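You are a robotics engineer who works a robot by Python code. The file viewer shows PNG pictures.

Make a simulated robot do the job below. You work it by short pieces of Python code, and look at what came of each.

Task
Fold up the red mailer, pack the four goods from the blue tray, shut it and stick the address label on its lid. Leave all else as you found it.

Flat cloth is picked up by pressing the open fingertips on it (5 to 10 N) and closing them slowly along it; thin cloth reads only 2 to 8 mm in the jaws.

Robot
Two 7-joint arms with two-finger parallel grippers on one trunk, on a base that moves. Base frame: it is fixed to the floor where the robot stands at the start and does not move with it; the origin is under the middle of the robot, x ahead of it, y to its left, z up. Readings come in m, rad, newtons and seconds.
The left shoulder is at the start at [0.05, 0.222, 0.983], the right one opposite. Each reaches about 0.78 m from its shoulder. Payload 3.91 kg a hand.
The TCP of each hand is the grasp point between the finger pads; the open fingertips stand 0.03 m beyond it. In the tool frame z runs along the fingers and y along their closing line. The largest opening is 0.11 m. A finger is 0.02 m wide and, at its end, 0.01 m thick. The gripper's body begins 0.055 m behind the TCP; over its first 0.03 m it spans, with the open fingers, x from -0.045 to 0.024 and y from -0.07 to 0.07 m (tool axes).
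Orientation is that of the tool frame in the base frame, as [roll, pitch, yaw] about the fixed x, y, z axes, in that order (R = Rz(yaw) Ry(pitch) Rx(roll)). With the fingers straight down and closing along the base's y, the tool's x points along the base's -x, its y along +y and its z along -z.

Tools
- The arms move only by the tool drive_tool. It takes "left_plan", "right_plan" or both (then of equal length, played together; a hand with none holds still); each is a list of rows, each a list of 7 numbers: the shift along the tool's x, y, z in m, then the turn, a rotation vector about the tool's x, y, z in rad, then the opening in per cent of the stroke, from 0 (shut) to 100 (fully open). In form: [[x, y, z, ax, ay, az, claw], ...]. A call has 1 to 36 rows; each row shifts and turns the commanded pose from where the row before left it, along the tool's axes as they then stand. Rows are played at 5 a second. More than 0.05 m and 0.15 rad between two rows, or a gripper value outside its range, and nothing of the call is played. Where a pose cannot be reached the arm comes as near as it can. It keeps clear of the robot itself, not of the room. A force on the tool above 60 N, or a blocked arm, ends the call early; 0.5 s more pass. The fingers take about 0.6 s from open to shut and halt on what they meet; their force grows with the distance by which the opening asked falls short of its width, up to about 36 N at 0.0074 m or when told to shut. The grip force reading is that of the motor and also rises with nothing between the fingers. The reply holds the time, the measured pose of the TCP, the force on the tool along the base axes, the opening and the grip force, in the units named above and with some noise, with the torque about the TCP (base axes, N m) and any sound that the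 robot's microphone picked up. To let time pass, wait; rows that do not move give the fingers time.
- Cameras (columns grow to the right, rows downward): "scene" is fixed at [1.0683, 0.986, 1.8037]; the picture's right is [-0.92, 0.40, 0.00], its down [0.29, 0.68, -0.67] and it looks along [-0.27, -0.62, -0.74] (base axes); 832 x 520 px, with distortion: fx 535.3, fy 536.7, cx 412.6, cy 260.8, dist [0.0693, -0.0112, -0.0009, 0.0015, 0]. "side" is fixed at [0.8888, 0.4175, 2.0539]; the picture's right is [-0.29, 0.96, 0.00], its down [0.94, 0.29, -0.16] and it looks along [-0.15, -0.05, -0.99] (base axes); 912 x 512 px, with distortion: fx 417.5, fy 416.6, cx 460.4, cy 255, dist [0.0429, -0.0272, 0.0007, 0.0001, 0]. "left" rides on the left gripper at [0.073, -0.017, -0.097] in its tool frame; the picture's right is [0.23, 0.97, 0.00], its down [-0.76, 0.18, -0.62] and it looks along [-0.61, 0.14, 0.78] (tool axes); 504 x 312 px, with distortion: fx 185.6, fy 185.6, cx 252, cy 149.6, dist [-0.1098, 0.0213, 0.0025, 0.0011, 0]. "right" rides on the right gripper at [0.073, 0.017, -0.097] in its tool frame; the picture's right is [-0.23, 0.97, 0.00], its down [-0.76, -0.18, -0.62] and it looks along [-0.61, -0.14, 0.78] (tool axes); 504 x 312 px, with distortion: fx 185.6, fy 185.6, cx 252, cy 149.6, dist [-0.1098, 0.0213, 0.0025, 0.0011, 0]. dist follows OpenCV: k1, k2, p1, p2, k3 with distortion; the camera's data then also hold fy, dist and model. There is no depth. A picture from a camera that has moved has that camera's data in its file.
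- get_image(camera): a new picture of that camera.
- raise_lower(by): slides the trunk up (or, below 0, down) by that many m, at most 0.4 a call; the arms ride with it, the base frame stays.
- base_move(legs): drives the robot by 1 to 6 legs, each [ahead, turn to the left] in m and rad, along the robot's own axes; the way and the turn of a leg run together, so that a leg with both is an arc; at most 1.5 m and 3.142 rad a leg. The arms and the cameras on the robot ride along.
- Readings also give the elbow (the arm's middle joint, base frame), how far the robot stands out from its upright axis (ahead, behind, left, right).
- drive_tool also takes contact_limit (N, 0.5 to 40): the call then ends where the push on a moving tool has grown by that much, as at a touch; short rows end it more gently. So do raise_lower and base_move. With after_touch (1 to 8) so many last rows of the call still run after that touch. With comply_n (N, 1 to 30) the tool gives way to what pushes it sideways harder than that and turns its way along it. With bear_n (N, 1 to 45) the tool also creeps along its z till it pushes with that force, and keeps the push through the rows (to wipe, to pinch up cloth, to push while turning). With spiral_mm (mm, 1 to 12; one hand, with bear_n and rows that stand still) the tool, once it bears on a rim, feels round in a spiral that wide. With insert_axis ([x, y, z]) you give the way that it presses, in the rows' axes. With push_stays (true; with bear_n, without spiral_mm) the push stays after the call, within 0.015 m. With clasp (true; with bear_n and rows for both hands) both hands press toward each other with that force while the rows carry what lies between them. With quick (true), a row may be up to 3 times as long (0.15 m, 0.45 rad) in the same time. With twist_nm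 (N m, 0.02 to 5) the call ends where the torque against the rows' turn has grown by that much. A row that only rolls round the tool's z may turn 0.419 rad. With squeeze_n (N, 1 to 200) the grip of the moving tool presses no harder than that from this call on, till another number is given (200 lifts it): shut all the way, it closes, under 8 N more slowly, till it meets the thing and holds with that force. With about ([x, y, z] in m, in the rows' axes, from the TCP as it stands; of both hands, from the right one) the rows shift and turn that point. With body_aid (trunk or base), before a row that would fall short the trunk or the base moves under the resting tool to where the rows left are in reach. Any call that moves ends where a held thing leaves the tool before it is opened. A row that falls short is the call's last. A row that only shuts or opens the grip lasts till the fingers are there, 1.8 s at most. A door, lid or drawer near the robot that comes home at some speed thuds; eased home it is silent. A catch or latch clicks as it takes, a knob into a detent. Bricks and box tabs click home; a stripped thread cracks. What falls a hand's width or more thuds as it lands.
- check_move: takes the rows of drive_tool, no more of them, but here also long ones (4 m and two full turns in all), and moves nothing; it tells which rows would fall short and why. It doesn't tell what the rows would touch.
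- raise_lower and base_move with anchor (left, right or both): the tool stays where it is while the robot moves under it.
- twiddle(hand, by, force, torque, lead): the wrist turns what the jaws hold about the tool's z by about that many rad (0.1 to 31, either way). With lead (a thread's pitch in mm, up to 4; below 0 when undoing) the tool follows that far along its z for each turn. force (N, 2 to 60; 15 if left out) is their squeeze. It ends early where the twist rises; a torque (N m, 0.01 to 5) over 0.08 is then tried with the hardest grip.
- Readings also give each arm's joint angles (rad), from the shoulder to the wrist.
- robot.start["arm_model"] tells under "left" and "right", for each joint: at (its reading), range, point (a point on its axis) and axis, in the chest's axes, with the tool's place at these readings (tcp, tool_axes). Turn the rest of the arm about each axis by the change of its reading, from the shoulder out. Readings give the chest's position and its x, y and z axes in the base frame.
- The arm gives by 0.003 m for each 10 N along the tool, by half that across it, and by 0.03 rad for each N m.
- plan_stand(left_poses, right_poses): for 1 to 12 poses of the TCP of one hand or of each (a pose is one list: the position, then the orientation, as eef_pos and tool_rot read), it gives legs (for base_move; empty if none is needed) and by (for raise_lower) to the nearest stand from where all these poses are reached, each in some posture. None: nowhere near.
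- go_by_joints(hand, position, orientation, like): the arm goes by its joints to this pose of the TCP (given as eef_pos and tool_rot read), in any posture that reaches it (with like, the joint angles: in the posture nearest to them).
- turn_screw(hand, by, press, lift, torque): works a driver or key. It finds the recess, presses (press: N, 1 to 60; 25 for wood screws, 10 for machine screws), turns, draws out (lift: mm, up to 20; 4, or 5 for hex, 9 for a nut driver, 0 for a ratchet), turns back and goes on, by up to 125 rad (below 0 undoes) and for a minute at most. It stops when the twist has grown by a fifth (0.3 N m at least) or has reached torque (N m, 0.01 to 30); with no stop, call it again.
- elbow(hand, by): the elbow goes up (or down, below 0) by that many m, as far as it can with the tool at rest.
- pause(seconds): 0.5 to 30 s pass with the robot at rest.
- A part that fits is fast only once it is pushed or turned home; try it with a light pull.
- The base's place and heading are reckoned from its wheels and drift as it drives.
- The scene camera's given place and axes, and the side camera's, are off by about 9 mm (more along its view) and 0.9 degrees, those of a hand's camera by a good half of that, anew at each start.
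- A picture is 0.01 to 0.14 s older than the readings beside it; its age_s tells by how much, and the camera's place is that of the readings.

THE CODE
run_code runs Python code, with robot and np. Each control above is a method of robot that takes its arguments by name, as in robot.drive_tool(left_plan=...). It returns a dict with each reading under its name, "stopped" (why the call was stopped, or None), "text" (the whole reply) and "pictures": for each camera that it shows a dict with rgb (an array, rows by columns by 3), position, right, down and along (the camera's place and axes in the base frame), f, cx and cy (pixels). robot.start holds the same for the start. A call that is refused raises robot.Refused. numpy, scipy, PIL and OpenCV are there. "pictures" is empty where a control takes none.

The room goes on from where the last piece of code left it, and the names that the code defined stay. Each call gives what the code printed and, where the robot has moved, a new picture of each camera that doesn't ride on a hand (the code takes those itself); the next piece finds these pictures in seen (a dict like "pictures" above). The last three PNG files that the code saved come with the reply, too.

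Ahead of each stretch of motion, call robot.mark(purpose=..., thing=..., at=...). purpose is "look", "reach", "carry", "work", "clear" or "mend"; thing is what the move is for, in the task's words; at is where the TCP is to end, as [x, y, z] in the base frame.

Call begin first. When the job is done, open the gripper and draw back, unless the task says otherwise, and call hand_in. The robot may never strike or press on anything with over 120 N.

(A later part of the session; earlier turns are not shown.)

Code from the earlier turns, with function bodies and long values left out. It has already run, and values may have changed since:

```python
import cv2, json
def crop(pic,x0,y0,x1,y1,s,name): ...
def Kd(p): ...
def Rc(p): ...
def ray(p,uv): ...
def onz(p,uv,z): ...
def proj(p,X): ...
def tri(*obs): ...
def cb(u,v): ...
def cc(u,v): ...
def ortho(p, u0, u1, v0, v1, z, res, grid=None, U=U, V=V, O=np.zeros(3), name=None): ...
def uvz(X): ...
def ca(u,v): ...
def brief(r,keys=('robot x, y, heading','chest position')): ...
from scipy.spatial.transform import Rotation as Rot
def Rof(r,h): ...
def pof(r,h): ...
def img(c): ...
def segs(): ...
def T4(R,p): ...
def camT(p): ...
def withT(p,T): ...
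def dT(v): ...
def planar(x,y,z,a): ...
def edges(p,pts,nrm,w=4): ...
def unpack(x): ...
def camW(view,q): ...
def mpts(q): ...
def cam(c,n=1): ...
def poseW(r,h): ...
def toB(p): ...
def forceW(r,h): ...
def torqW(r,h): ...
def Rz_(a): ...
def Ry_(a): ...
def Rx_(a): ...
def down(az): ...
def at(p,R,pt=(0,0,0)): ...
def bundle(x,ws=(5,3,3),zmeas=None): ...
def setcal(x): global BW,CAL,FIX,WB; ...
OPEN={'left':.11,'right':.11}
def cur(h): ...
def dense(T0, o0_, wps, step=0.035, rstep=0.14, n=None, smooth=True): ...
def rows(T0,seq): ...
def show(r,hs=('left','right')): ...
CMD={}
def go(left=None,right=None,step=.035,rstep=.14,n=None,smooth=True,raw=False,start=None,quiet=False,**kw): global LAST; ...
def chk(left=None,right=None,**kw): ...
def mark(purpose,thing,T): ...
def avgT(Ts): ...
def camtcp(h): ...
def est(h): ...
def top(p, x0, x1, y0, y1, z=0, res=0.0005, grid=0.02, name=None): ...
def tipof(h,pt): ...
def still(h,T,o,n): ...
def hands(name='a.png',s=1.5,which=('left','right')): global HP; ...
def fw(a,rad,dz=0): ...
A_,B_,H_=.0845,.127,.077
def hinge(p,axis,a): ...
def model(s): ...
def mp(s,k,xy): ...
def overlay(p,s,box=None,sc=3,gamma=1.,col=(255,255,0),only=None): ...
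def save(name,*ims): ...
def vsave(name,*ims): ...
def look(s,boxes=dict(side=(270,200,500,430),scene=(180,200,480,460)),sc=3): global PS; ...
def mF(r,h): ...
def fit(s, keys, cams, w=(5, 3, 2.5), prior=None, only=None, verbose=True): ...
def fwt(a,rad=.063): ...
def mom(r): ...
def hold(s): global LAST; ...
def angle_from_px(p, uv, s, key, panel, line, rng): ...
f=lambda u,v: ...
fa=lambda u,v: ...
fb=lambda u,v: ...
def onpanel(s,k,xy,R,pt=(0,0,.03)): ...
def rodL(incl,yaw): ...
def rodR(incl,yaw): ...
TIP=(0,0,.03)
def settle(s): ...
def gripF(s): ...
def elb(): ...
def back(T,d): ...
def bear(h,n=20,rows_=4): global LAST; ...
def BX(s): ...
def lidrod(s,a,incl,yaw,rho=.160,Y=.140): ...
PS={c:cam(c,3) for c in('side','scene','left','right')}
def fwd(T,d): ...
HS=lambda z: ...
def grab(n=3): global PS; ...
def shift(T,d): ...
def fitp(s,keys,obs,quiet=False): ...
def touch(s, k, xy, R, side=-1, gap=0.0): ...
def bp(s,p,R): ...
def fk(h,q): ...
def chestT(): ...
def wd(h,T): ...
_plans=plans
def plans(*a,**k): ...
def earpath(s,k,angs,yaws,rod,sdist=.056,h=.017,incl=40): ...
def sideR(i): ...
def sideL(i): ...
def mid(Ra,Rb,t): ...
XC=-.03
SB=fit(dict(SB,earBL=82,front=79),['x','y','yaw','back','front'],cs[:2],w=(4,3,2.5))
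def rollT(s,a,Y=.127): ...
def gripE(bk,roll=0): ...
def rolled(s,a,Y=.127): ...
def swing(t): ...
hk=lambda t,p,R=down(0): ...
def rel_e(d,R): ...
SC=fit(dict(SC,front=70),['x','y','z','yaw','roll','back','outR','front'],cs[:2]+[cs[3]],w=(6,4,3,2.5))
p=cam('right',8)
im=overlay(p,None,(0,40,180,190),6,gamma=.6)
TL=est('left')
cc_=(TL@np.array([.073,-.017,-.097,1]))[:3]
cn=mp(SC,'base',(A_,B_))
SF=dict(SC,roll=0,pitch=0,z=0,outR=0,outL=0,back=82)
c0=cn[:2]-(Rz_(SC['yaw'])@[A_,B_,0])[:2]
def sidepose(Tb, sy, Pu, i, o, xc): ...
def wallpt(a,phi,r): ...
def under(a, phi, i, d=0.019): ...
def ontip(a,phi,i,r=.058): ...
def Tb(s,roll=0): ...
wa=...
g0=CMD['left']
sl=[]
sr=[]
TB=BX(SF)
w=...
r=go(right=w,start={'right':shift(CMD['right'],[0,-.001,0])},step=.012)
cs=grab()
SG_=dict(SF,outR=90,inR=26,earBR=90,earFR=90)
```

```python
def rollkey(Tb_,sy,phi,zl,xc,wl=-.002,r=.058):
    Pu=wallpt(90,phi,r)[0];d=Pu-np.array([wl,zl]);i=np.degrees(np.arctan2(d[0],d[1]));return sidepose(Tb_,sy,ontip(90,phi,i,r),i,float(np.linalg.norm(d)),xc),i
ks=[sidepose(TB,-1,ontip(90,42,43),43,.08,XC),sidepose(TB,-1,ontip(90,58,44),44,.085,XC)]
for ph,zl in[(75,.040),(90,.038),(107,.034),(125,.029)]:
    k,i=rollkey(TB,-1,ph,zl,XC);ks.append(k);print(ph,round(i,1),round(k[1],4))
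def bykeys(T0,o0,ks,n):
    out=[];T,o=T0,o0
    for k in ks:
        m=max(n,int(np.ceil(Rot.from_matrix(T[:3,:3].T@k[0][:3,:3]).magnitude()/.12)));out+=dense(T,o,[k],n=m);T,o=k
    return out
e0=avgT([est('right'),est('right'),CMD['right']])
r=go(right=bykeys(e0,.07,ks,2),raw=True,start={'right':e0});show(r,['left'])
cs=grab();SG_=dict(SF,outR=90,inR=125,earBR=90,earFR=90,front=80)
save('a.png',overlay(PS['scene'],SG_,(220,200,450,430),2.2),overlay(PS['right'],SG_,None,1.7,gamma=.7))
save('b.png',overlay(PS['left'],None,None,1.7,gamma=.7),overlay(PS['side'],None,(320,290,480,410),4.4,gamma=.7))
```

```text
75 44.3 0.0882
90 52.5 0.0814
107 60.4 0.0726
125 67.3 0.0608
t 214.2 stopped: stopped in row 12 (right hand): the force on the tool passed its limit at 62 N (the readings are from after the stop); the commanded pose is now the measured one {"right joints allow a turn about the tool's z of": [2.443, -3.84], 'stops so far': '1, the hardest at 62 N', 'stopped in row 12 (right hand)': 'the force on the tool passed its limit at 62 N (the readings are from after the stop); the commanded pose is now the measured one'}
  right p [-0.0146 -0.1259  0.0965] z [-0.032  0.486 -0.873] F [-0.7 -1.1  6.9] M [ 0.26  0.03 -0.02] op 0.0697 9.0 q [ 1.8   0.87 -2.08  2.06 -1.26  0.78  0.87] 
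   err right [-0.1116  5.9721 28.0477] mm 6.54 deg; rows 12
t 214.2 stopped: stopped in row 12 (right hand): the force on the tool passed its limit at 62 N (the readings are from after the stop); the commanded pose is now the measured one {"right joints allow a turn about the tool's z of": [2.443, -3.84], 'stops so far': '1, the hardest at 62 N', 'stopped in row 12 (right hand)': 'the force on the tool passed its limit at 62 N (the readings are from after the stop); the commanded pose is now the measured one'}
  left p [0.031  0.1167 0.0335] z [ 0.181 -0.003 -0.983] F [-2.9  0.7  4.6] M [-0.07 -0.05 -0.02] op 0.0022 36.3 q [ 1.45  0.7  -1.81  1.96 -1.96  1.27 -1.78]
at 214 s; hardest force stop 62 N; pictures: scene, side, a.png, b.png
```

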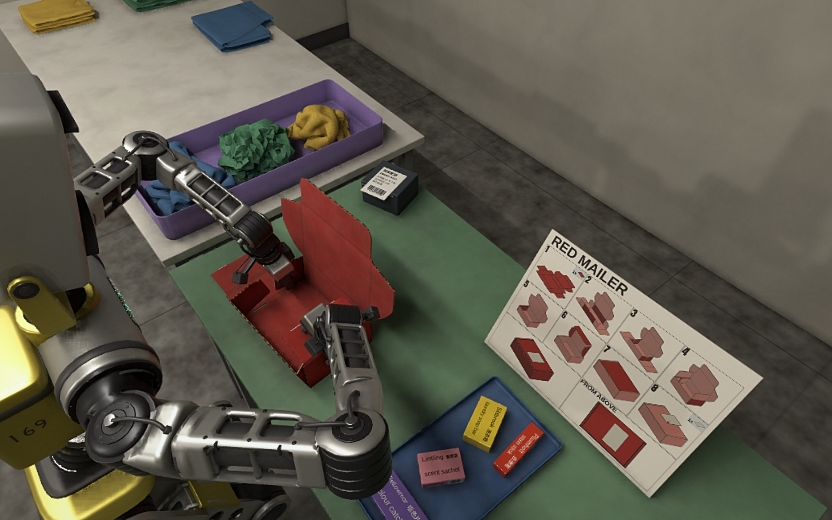

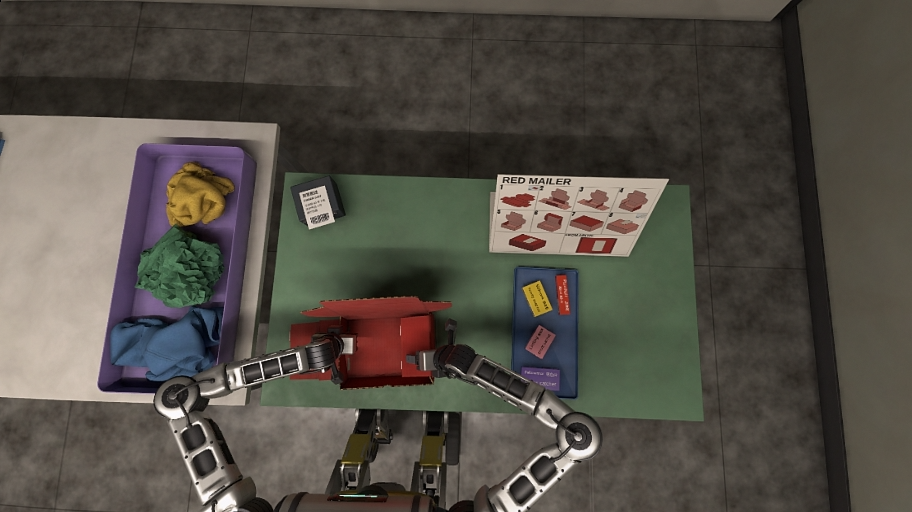

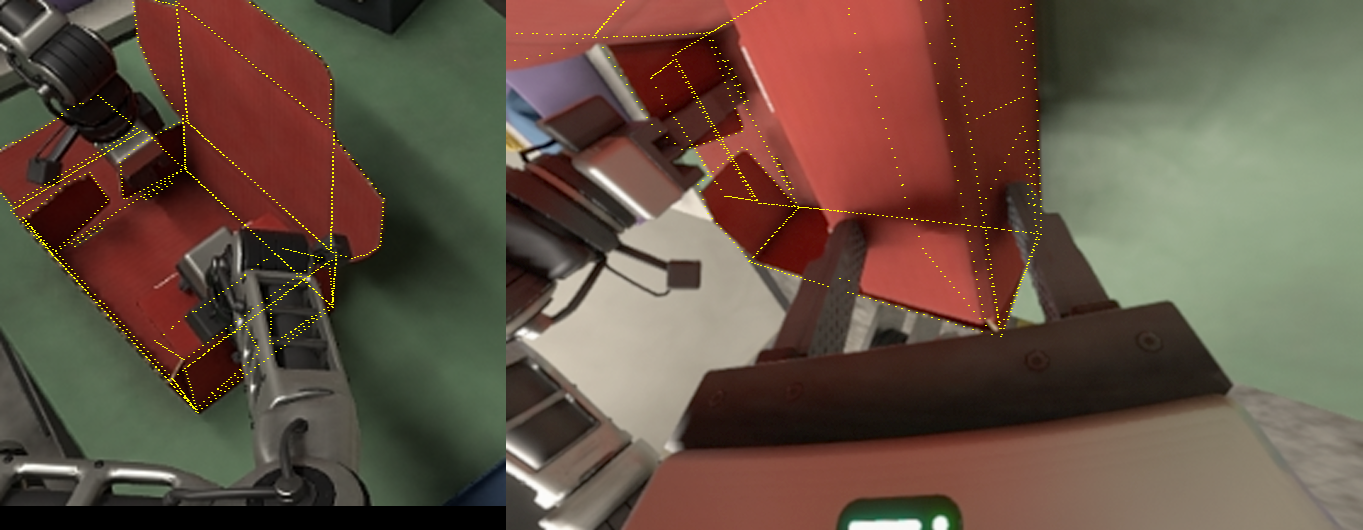

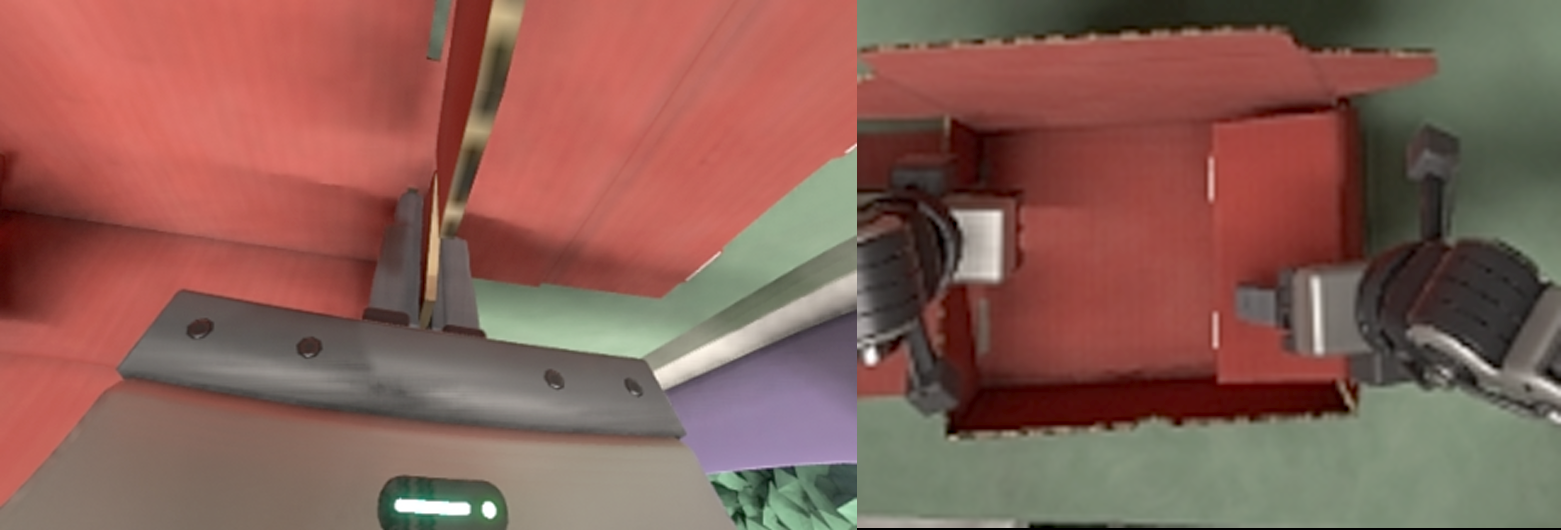

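```python
cs=grab(8)
pr=PS['right']
SH=fitp(dict(SF,outR=90,inR=98,earBR=90,earFR=90,front=78),['outR','inR'],[(PS['side'],(320+(1215-857)/4.4-.4,290+125/4.4-.4),'inR',(.078,-.289)),(PS['side'],(320+(1217-857)/4.4-.4,290+381/4.4-.4),'inR',(-.078,-.289)),(pr,((773-506)/1.7,112/1.7),'inR',(.032,-.2925)),(pr,((742-506)/1.7,47/1.7),'inR',(.056,-.2925))])
save('a.png',overlay(pr,None,(110,0,370,220),3.4,gamma=.6),overlay(pr,SH,(110,0,370,220),3.4,gamma=.6,only=('inR','outR','strip','earFR','earBR','front')))
save('b.png',overlay(PS['scene'],None,(270,280,390,400),6,gamma=.6),overlay(PS['side'],None,(390,300,460,395),8,gamma=.6))
print(np.linalg.inv(TB)@est('right')@np.array([0,-.035,.03,1]),np.linalg.inv(TB)@est('right')@np.array([0,.035,.03,1]))
```

```text
{'outR': 91.5874, 'inR': 88.5276} res [-0.1 -0.2  1.1  0.4 -2.1 -4.7 -0.6 -2.4]
[-0.0304 -0.0622  0.087   1.    ] [-0.0293 -0.1233  0.0529  1.    ]
at 214 s; pictures: a.png, b.png
```

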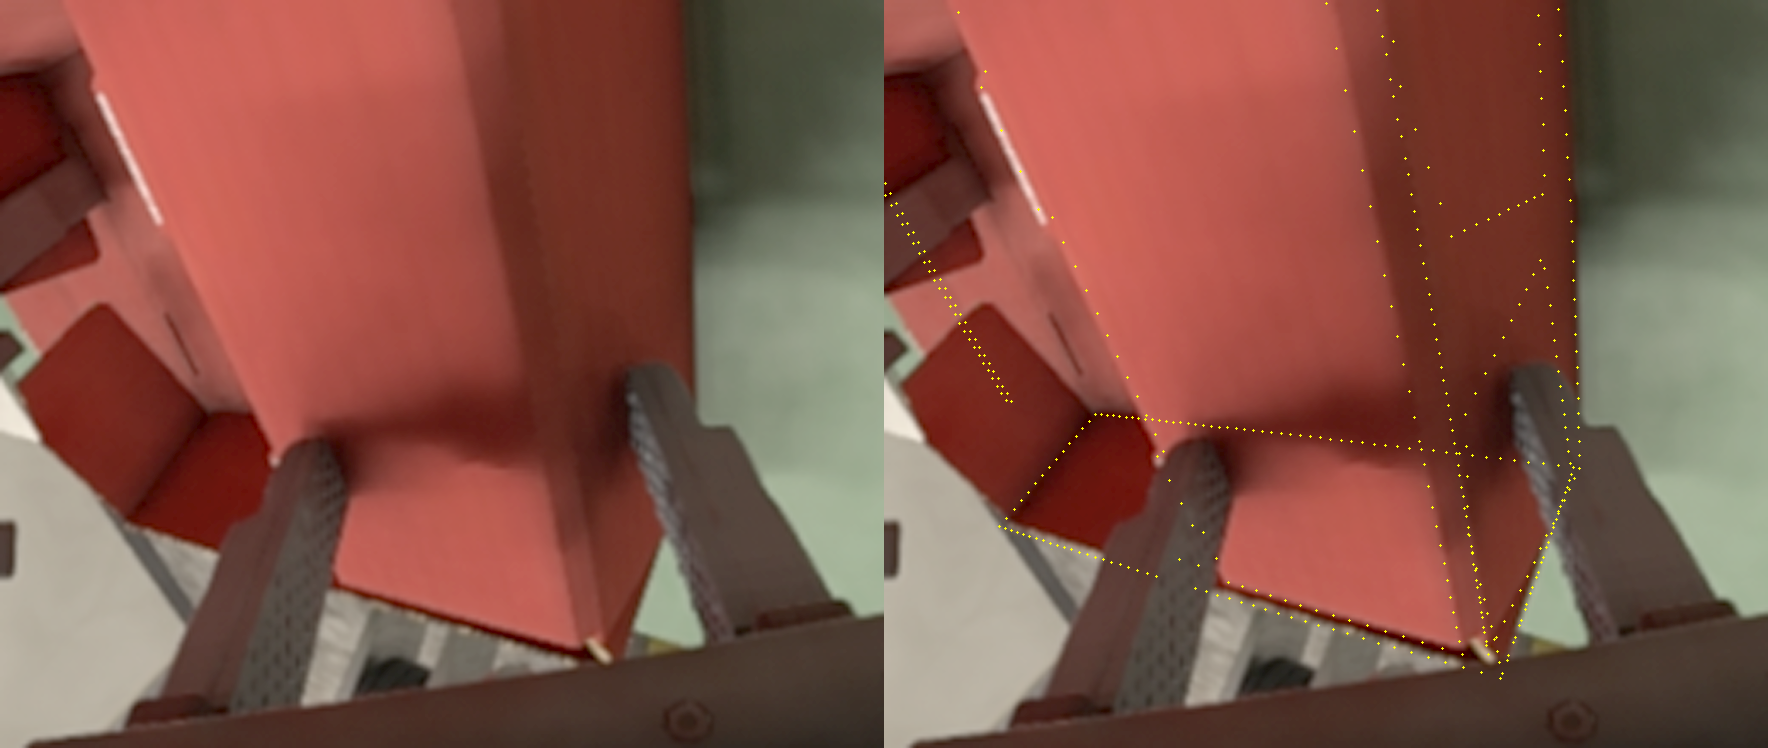

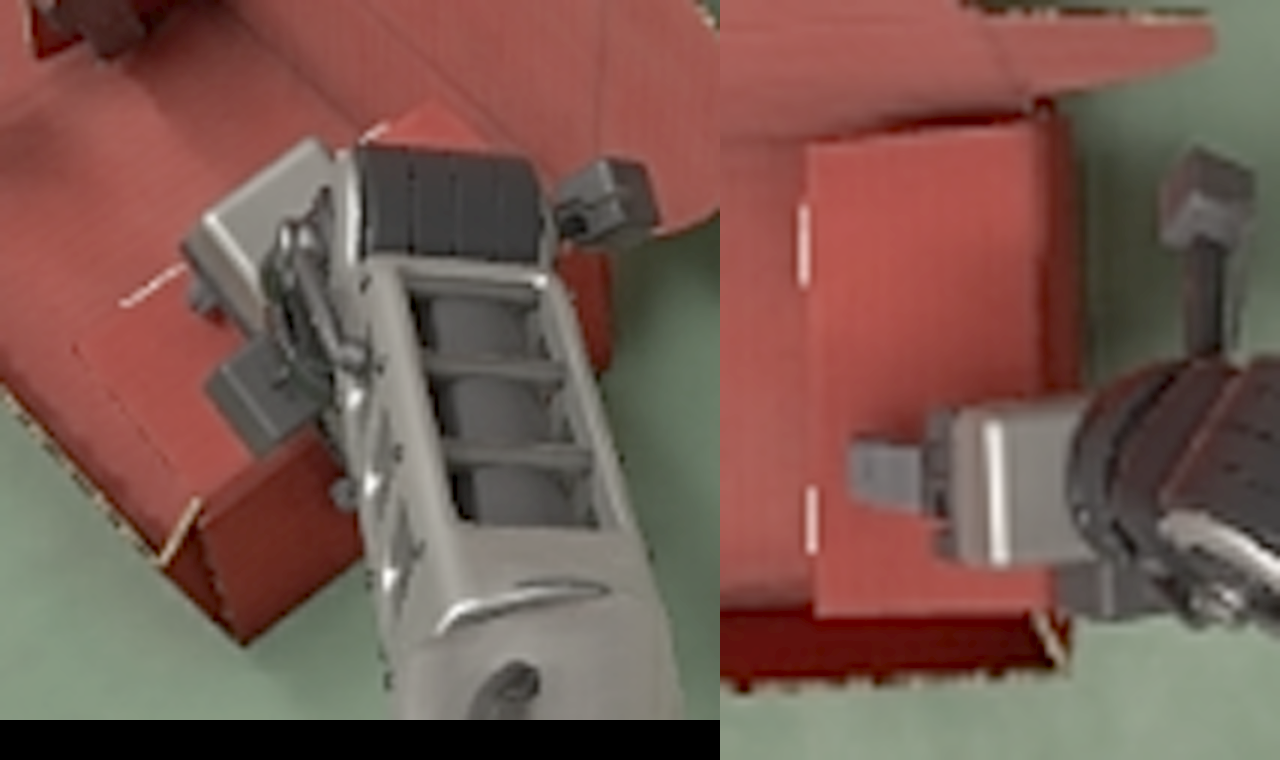

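```python
ks=[sidepose(TB,-1,ontip(a,ph,i),i,o,XC) for a,ph,i,o in[(90,76,57,.08),(77,62,49,.08),(64,52,44,.075),(50,44,43,.07)]]
e0=est('right');mark('mend','red mailer right side wall',ks[-1][0])
r=go(right=ks,start={'right':e0},step=.015);show(r,['left'])
cs=grab(6);SH=dict(SF,outR=55,inR=48,earBR=85,earFR=85,front=74)
save('a.png',overlay(PS['side'],None,(320,290,480,410),5,gamma=.6),overlay(PS['side'],SH,(320,290,480,410),5,gamma=.6))
save('b.png',overlay(PS['scene'],SH,(220,220,430,430),2.5,gamma=.7),overlay(PS['right'],SH,None,1.7,gamma=.7))
```

```text
t 216.5 stopped: None {"right joints allow a turn about the tool's z of": [2.967, -3.142], 'stops so far': '1, the hardest at 62 N'}
  right p [-0.0043 -0.2488  0.122 ] z [-0.063  0.721 -0.691] F [ 0.6 -0.1  0.6] M [0.02 0.   0.  ] op 0.0703 0.2 q [ 1.63  1.29 -1.9   1.87 -0.8   1.03  0.16] 
   err right [-0.0707  0.1012 -0.2717] mm 0.72 deg; rows 9
t 216.5 stopped: None {"right joints allow a turn about the tool's z of": [2.967, -3.142], 'stops so far': '1, the hardest at 62 N'}
  left p [0.031  0.1172 0.0338] z [ 0.183 -0.003 -0.983] F [-1.7  0.7  4.1] M [-0.    0.09  0.  ] op 0.0022 36.4 q [ 1.45  0.7  -1.81  1.96 -1.96  1.27 -1.78]
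at 216 s; pictures: scene, side, a.png, b.png
```

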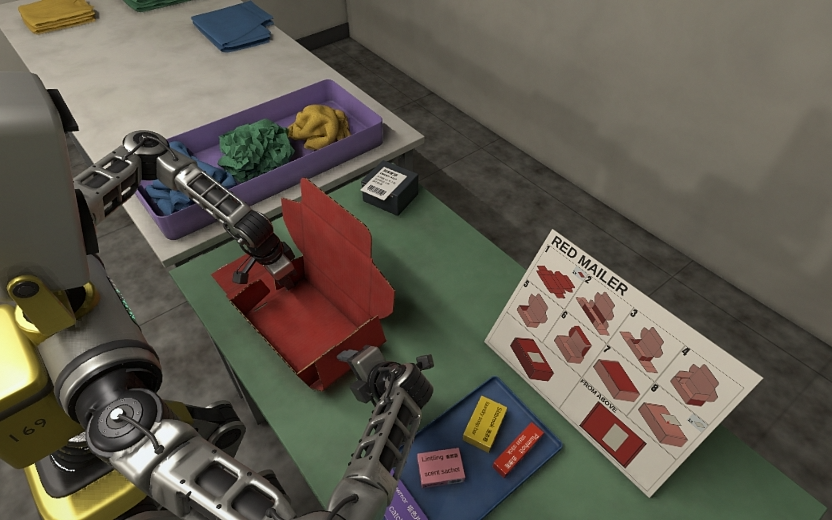

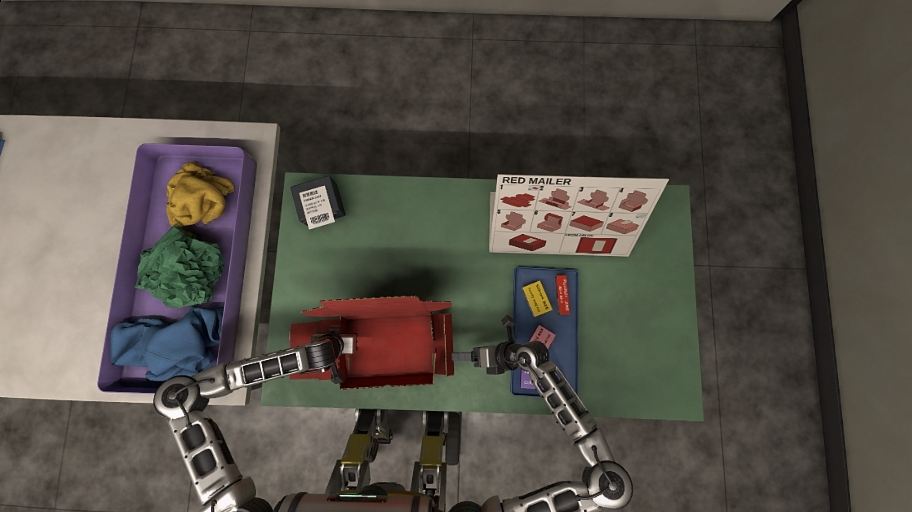

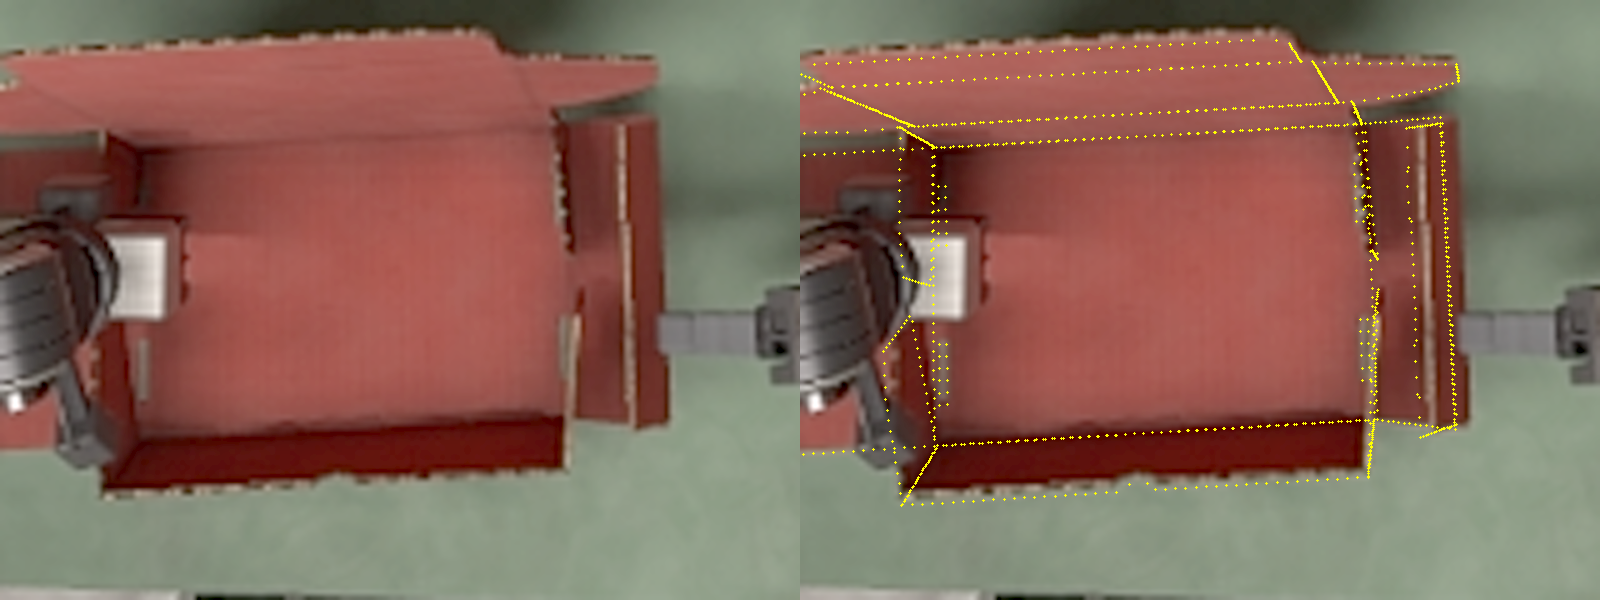

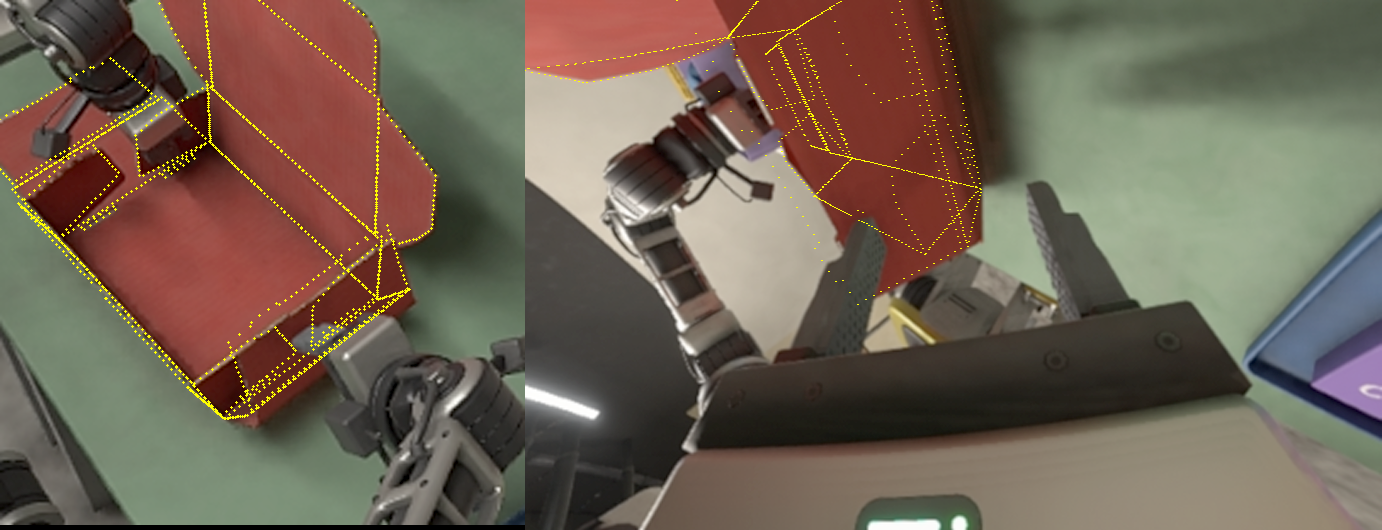

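```python
import inspect
c=grab()
hands('a.png',2)
save('b.png',cv2.resize(PS['side']['rgb'][100:420,300:700],None,fx=2.5,fy=2.5,interpolation=cv2.INTER_CUBIC),cv2.resize(PS['scene']['rgb'][80:400,250:650],None,fx=2.5,fy=2.5,interpolation=cv2.INTER_CUBIC))
print(PS['side']['position'],PS['scene']['position'])
print(proj(PS['side'],[0,0,0]),proj(PS['scene'],[0,0,0]))
```

```text
[ 0.0814 -0.2116  1.2489] [-0.2478 -0.7125  1.0112]
[[384.1819 347.7323]] [[299.9618 323.6964]]
at 216 s; pictures: b.png
```

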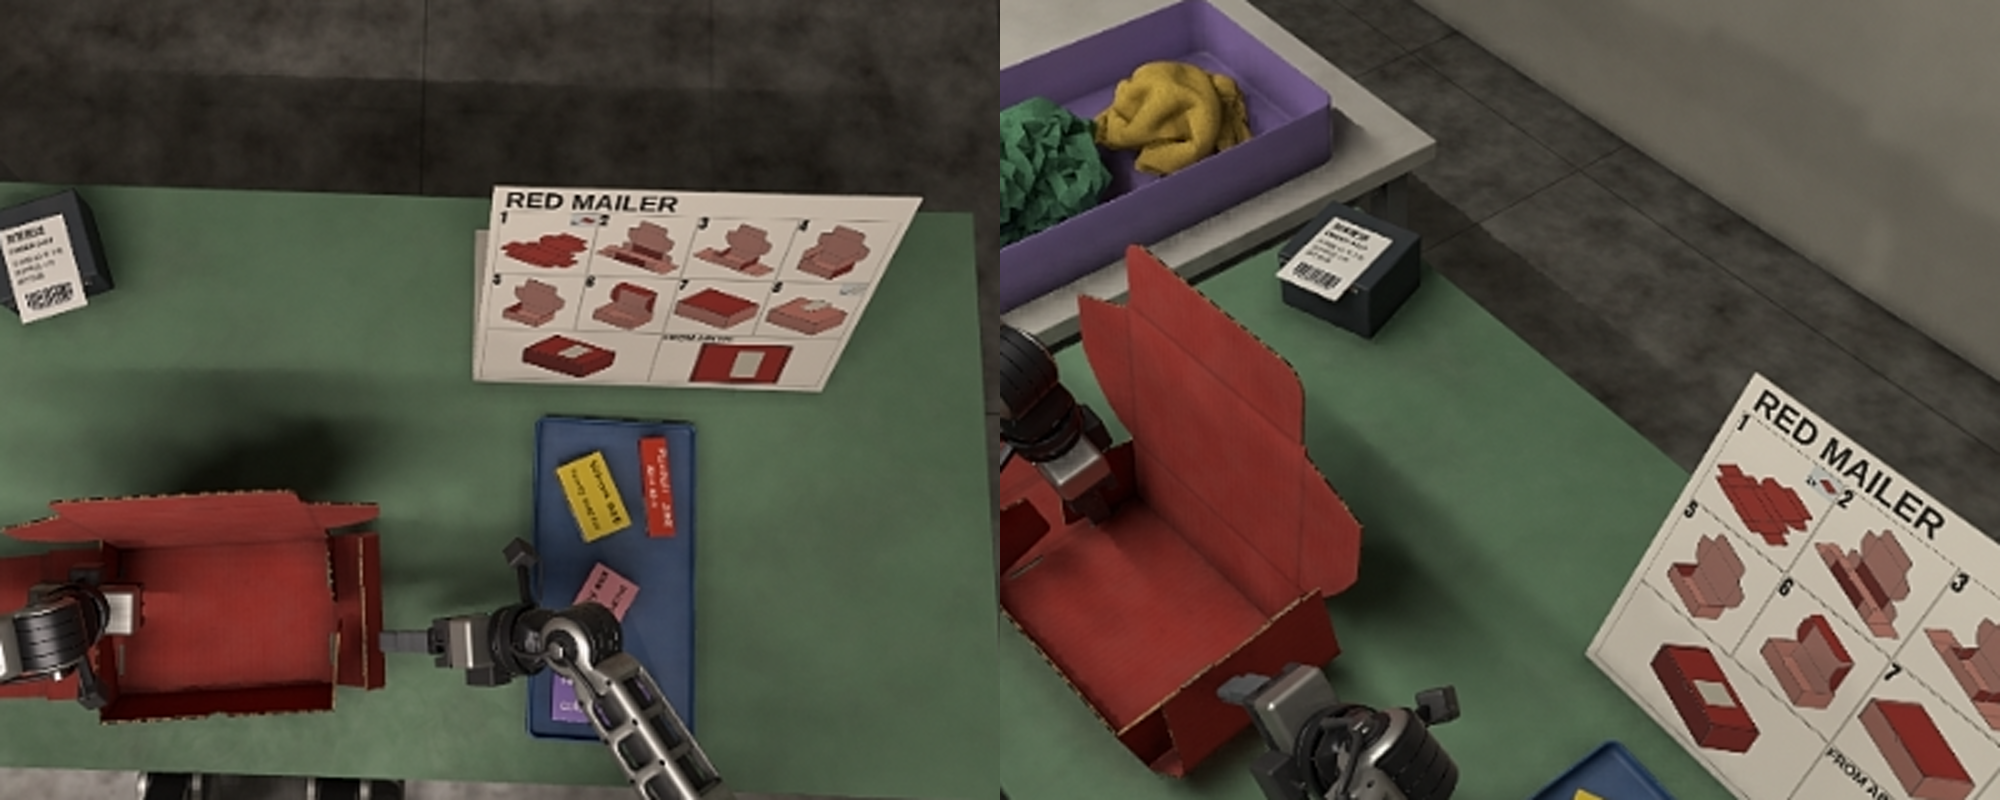

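View a.png

```text
The path a.png is not an absolute path, it should start with `/`. Maybe you meant /a.png?
```

```python
import os;print(os.getcwd())
S1=dict(SF,front=78,outR=50,inR=46,earFR=85,earBR=84)
vsave('a.png',np.hstack([overlay(PS['left'],S1,None,2,.7),overlay(PS['right'],S1,None,2,.7)]),np.hstack([overlay(PS['side'],S1,(290,280,490,405),5,.7),overlay(PS['scene'],S1,(230,240,430,400),5,.7)]))
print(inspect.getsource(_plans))
```

```text
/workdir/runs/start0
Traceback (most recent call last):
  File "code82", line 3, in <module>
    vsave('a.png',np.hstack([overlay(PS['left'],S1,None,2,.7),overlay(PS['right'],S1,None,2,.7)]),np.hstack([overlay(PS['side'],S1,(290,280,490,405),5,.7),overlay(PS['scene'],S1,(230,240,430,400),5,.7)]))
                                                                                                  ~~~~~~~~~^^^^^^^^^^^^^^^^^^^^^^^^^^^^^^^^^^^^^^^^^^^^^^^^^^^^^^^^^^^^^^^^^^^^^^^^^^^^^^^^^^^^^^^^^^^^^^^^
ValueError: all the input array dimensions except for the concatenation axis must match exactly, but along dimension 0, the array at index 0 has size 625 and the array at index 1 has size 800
at 216 s; pictures: none, as the robot has not moved
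```

```python
save('a.png',overlay(PS['left'],S1,None,2,.7),overlay(PS['right'],S1,None,2,.7))
save('b.png',overlay(PS['side'],S1,(290,270,490,410),5,.7),overlay(PS['scene'],S1,(230,240,430,400),5,.7))
```

```text
at 216 s; pictures: b.png
```

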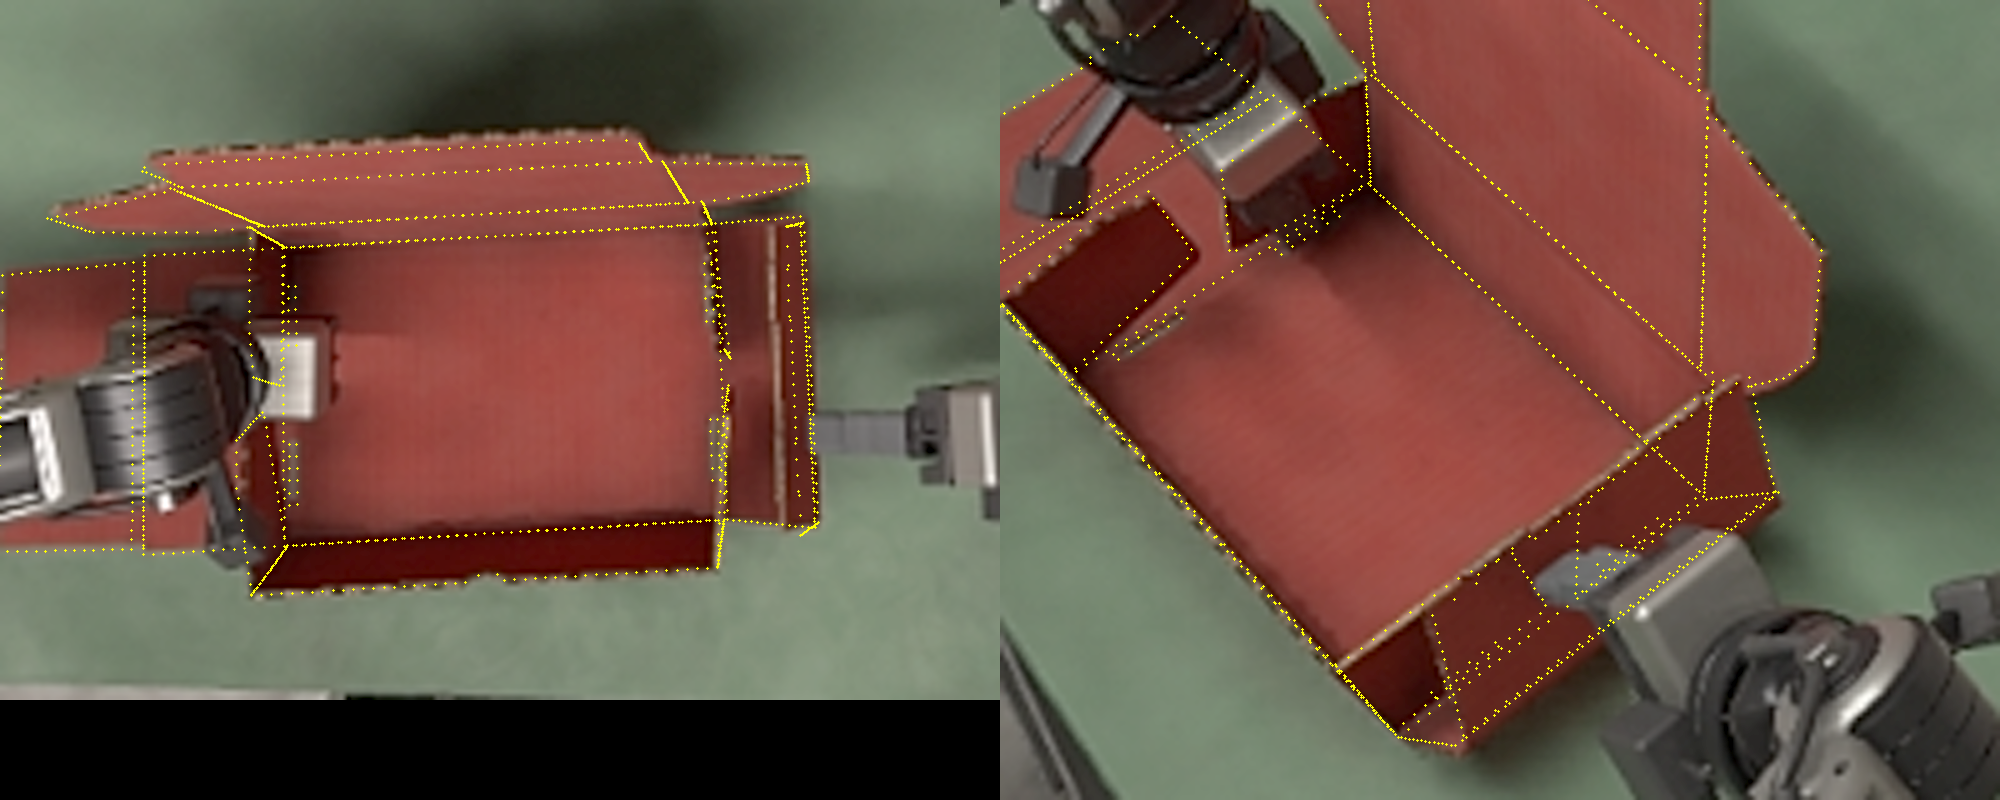

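View /workdir/runs/start0/a.png

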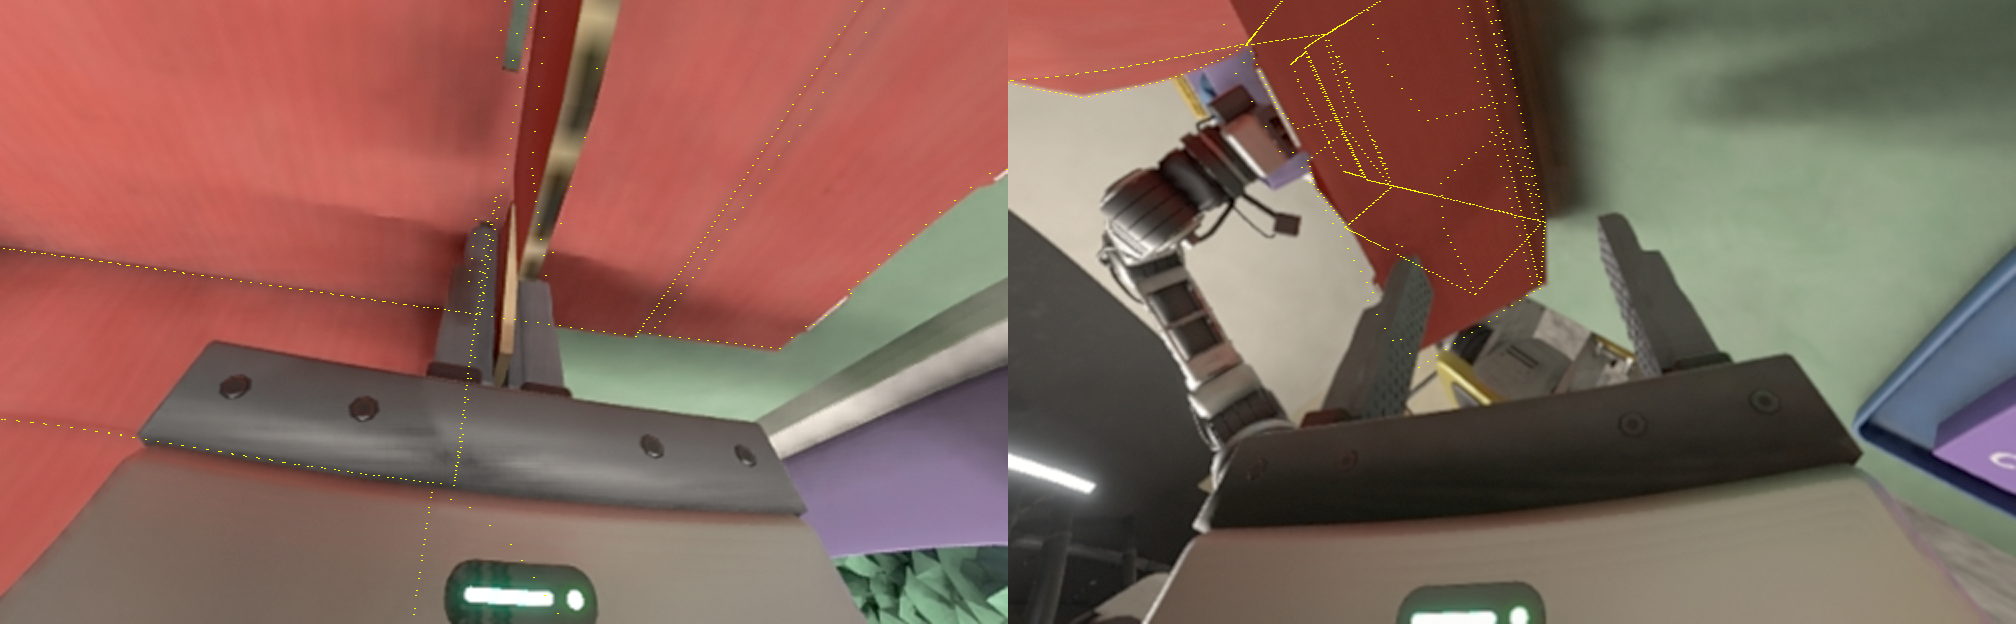

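```python
def rk(Tb_,sy,a,phi,zl,xc,r=.058,gap=.0005):
    wl=-(zl-.0015)*np.tan(np.radians(90-a))-.0015/np.sin(np.radians(a))-gap
    Pu=wallpt(a,phi,r)[0];d=Pu-np.array([wl,zl]);i=np.degrees(np.arctan2(d[0],d[1]))
    return sidepose(Tb_,sy,ontip(a,phi,i,r),i,float(np.linalg.norm(d)),xc),i
TB=BX(SF)
K1=[sidepose(TB,-1,ontip(a,p,43),43,o,XC) for a,p,o in((51,54,.072),(64,64,.078),(73,75,.082))]
K2=[]
for a,p,z in((78,90,.04),(78,100,.037),(78,110,.035),(78.5,120,.033),(79,130,.032)):
    k,i=rk(TB,-1,a,p,z,XC);K2.append(k);print(a,p,round(i,1),k[0][:3,3].round(4),round(k[1],4),round(wd('right',k[0]),3))
for k in K1: print(k[0][:3,3].round(4),wd('right',k[0]))
TL=est('left');print(TL[:3,3],cur('left')[:3,3],OPEN, est('right')[:3,3],CMD['right'][:3,3])
chk(right=K1+K2,start={'right':CMD['right']})
```

```text
78 90 42.4 [-0.0127 -0.1519  0.0896] 0.0795 0.358
78 100 46.9 [-0.013  -0.149   0.0846] 0.0752 0.354
78 110 51.8 [-0.0132 -0.1467  0.08  ] 0.0694 0.349
78.5 120 57.1 [-0.0133 -0.1447  0.0753] 0.063 0.346
79 130 63.1 [-0.0135 -0.1432  0.0713] 0.0554 0.343
[-0.0054 -0.2352  0.1218] 0.37624987052956504
[-0.0089 -0.1952  0.119 ] 0.3615501599082841
[-0.0112 -0.1689  0.1066] 0.3566239732530671
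[0.0306 0.1165 0.0341] [0.031  0.1172 0.0338] {'left': 0, 'right': 0.07} [-0.0039 -0.2487  0.1213] [-0.0042 -0.2489  0.1222]
6 rows: every row is in reach
at 216 s; pictures: scene, side
```

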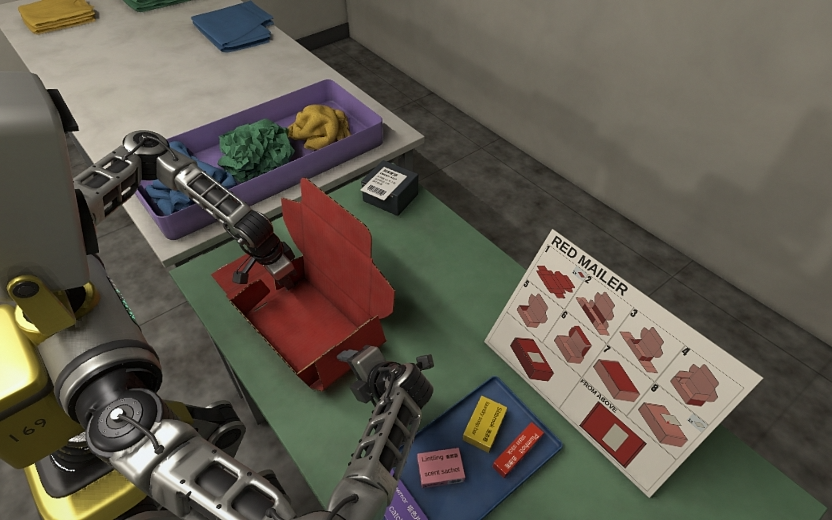

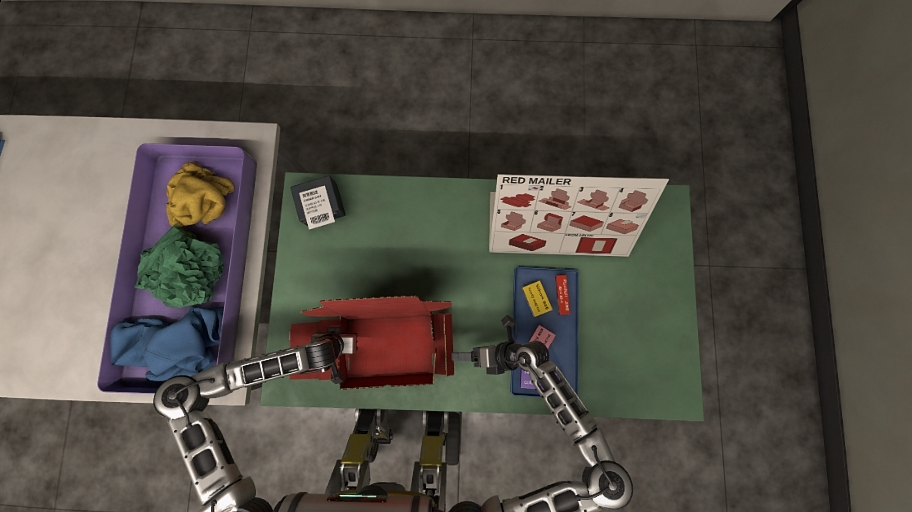

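```python
mark('mend','right inner wall of the red mailer',K2[-1][0])
TLp=shift(TL,[0,0,-.003])
r=go(left=[(TLp,0,.001),(TLp,0)],right=[(k[0],k[1],.018) for k in K1]+[(K2[0][0],K2[0][1],.012)],start={'left':TL,'right':CMD['right']})
c=grab()
S1=dict(SF,front=78,outR=78,inR=90,earFR=87,earBR=86)
save('a.png',overlay(PS['right'],S1,None,2,.7))
save('b.png',overlay(PS['side'],S1,(290,270,490,410),5,.7),overlay(PS['scene'],S1,(230,240,430,400),5,.7))
```

```text
t 218.6 stopped: None {"left joints allow a turn about the tool's z of": [1.222, -5.411], "right joints allow a turn about the tool's z of": [3.142, -3.491], 'stops so far': '1, the hardest at 62 N'}
  left p [0.0312 0.1169 0.0337] z [ 0.184 -0.008 -0.983] F [-0.3 -1.2 11.4] M [0.08 0.16 0.  ] op 0.0022 35.7 q [ 1.44  0.7  -1.81  1.95 -1.97  1.26 -1.78] 
  right p [-0.0119 -0.1522  0.0897] z [-0.063  0.733 -0.677] F [-0.9  1.4  5. ] M [0.29 0.02 0.04] op 0.0801 2.7 q [ 1.55  1.07 -1.95  1.96 -0.89  0.72  0.32] 
   err left [0.5979 0.3651 2.5769] mm 0.26 deg; rows 7
   err right [ 0.8348 -0.3035  0.0819] mm 0.38 deg; rows 7
at 219 s; pictures: scene, side, a.png, b.png
```

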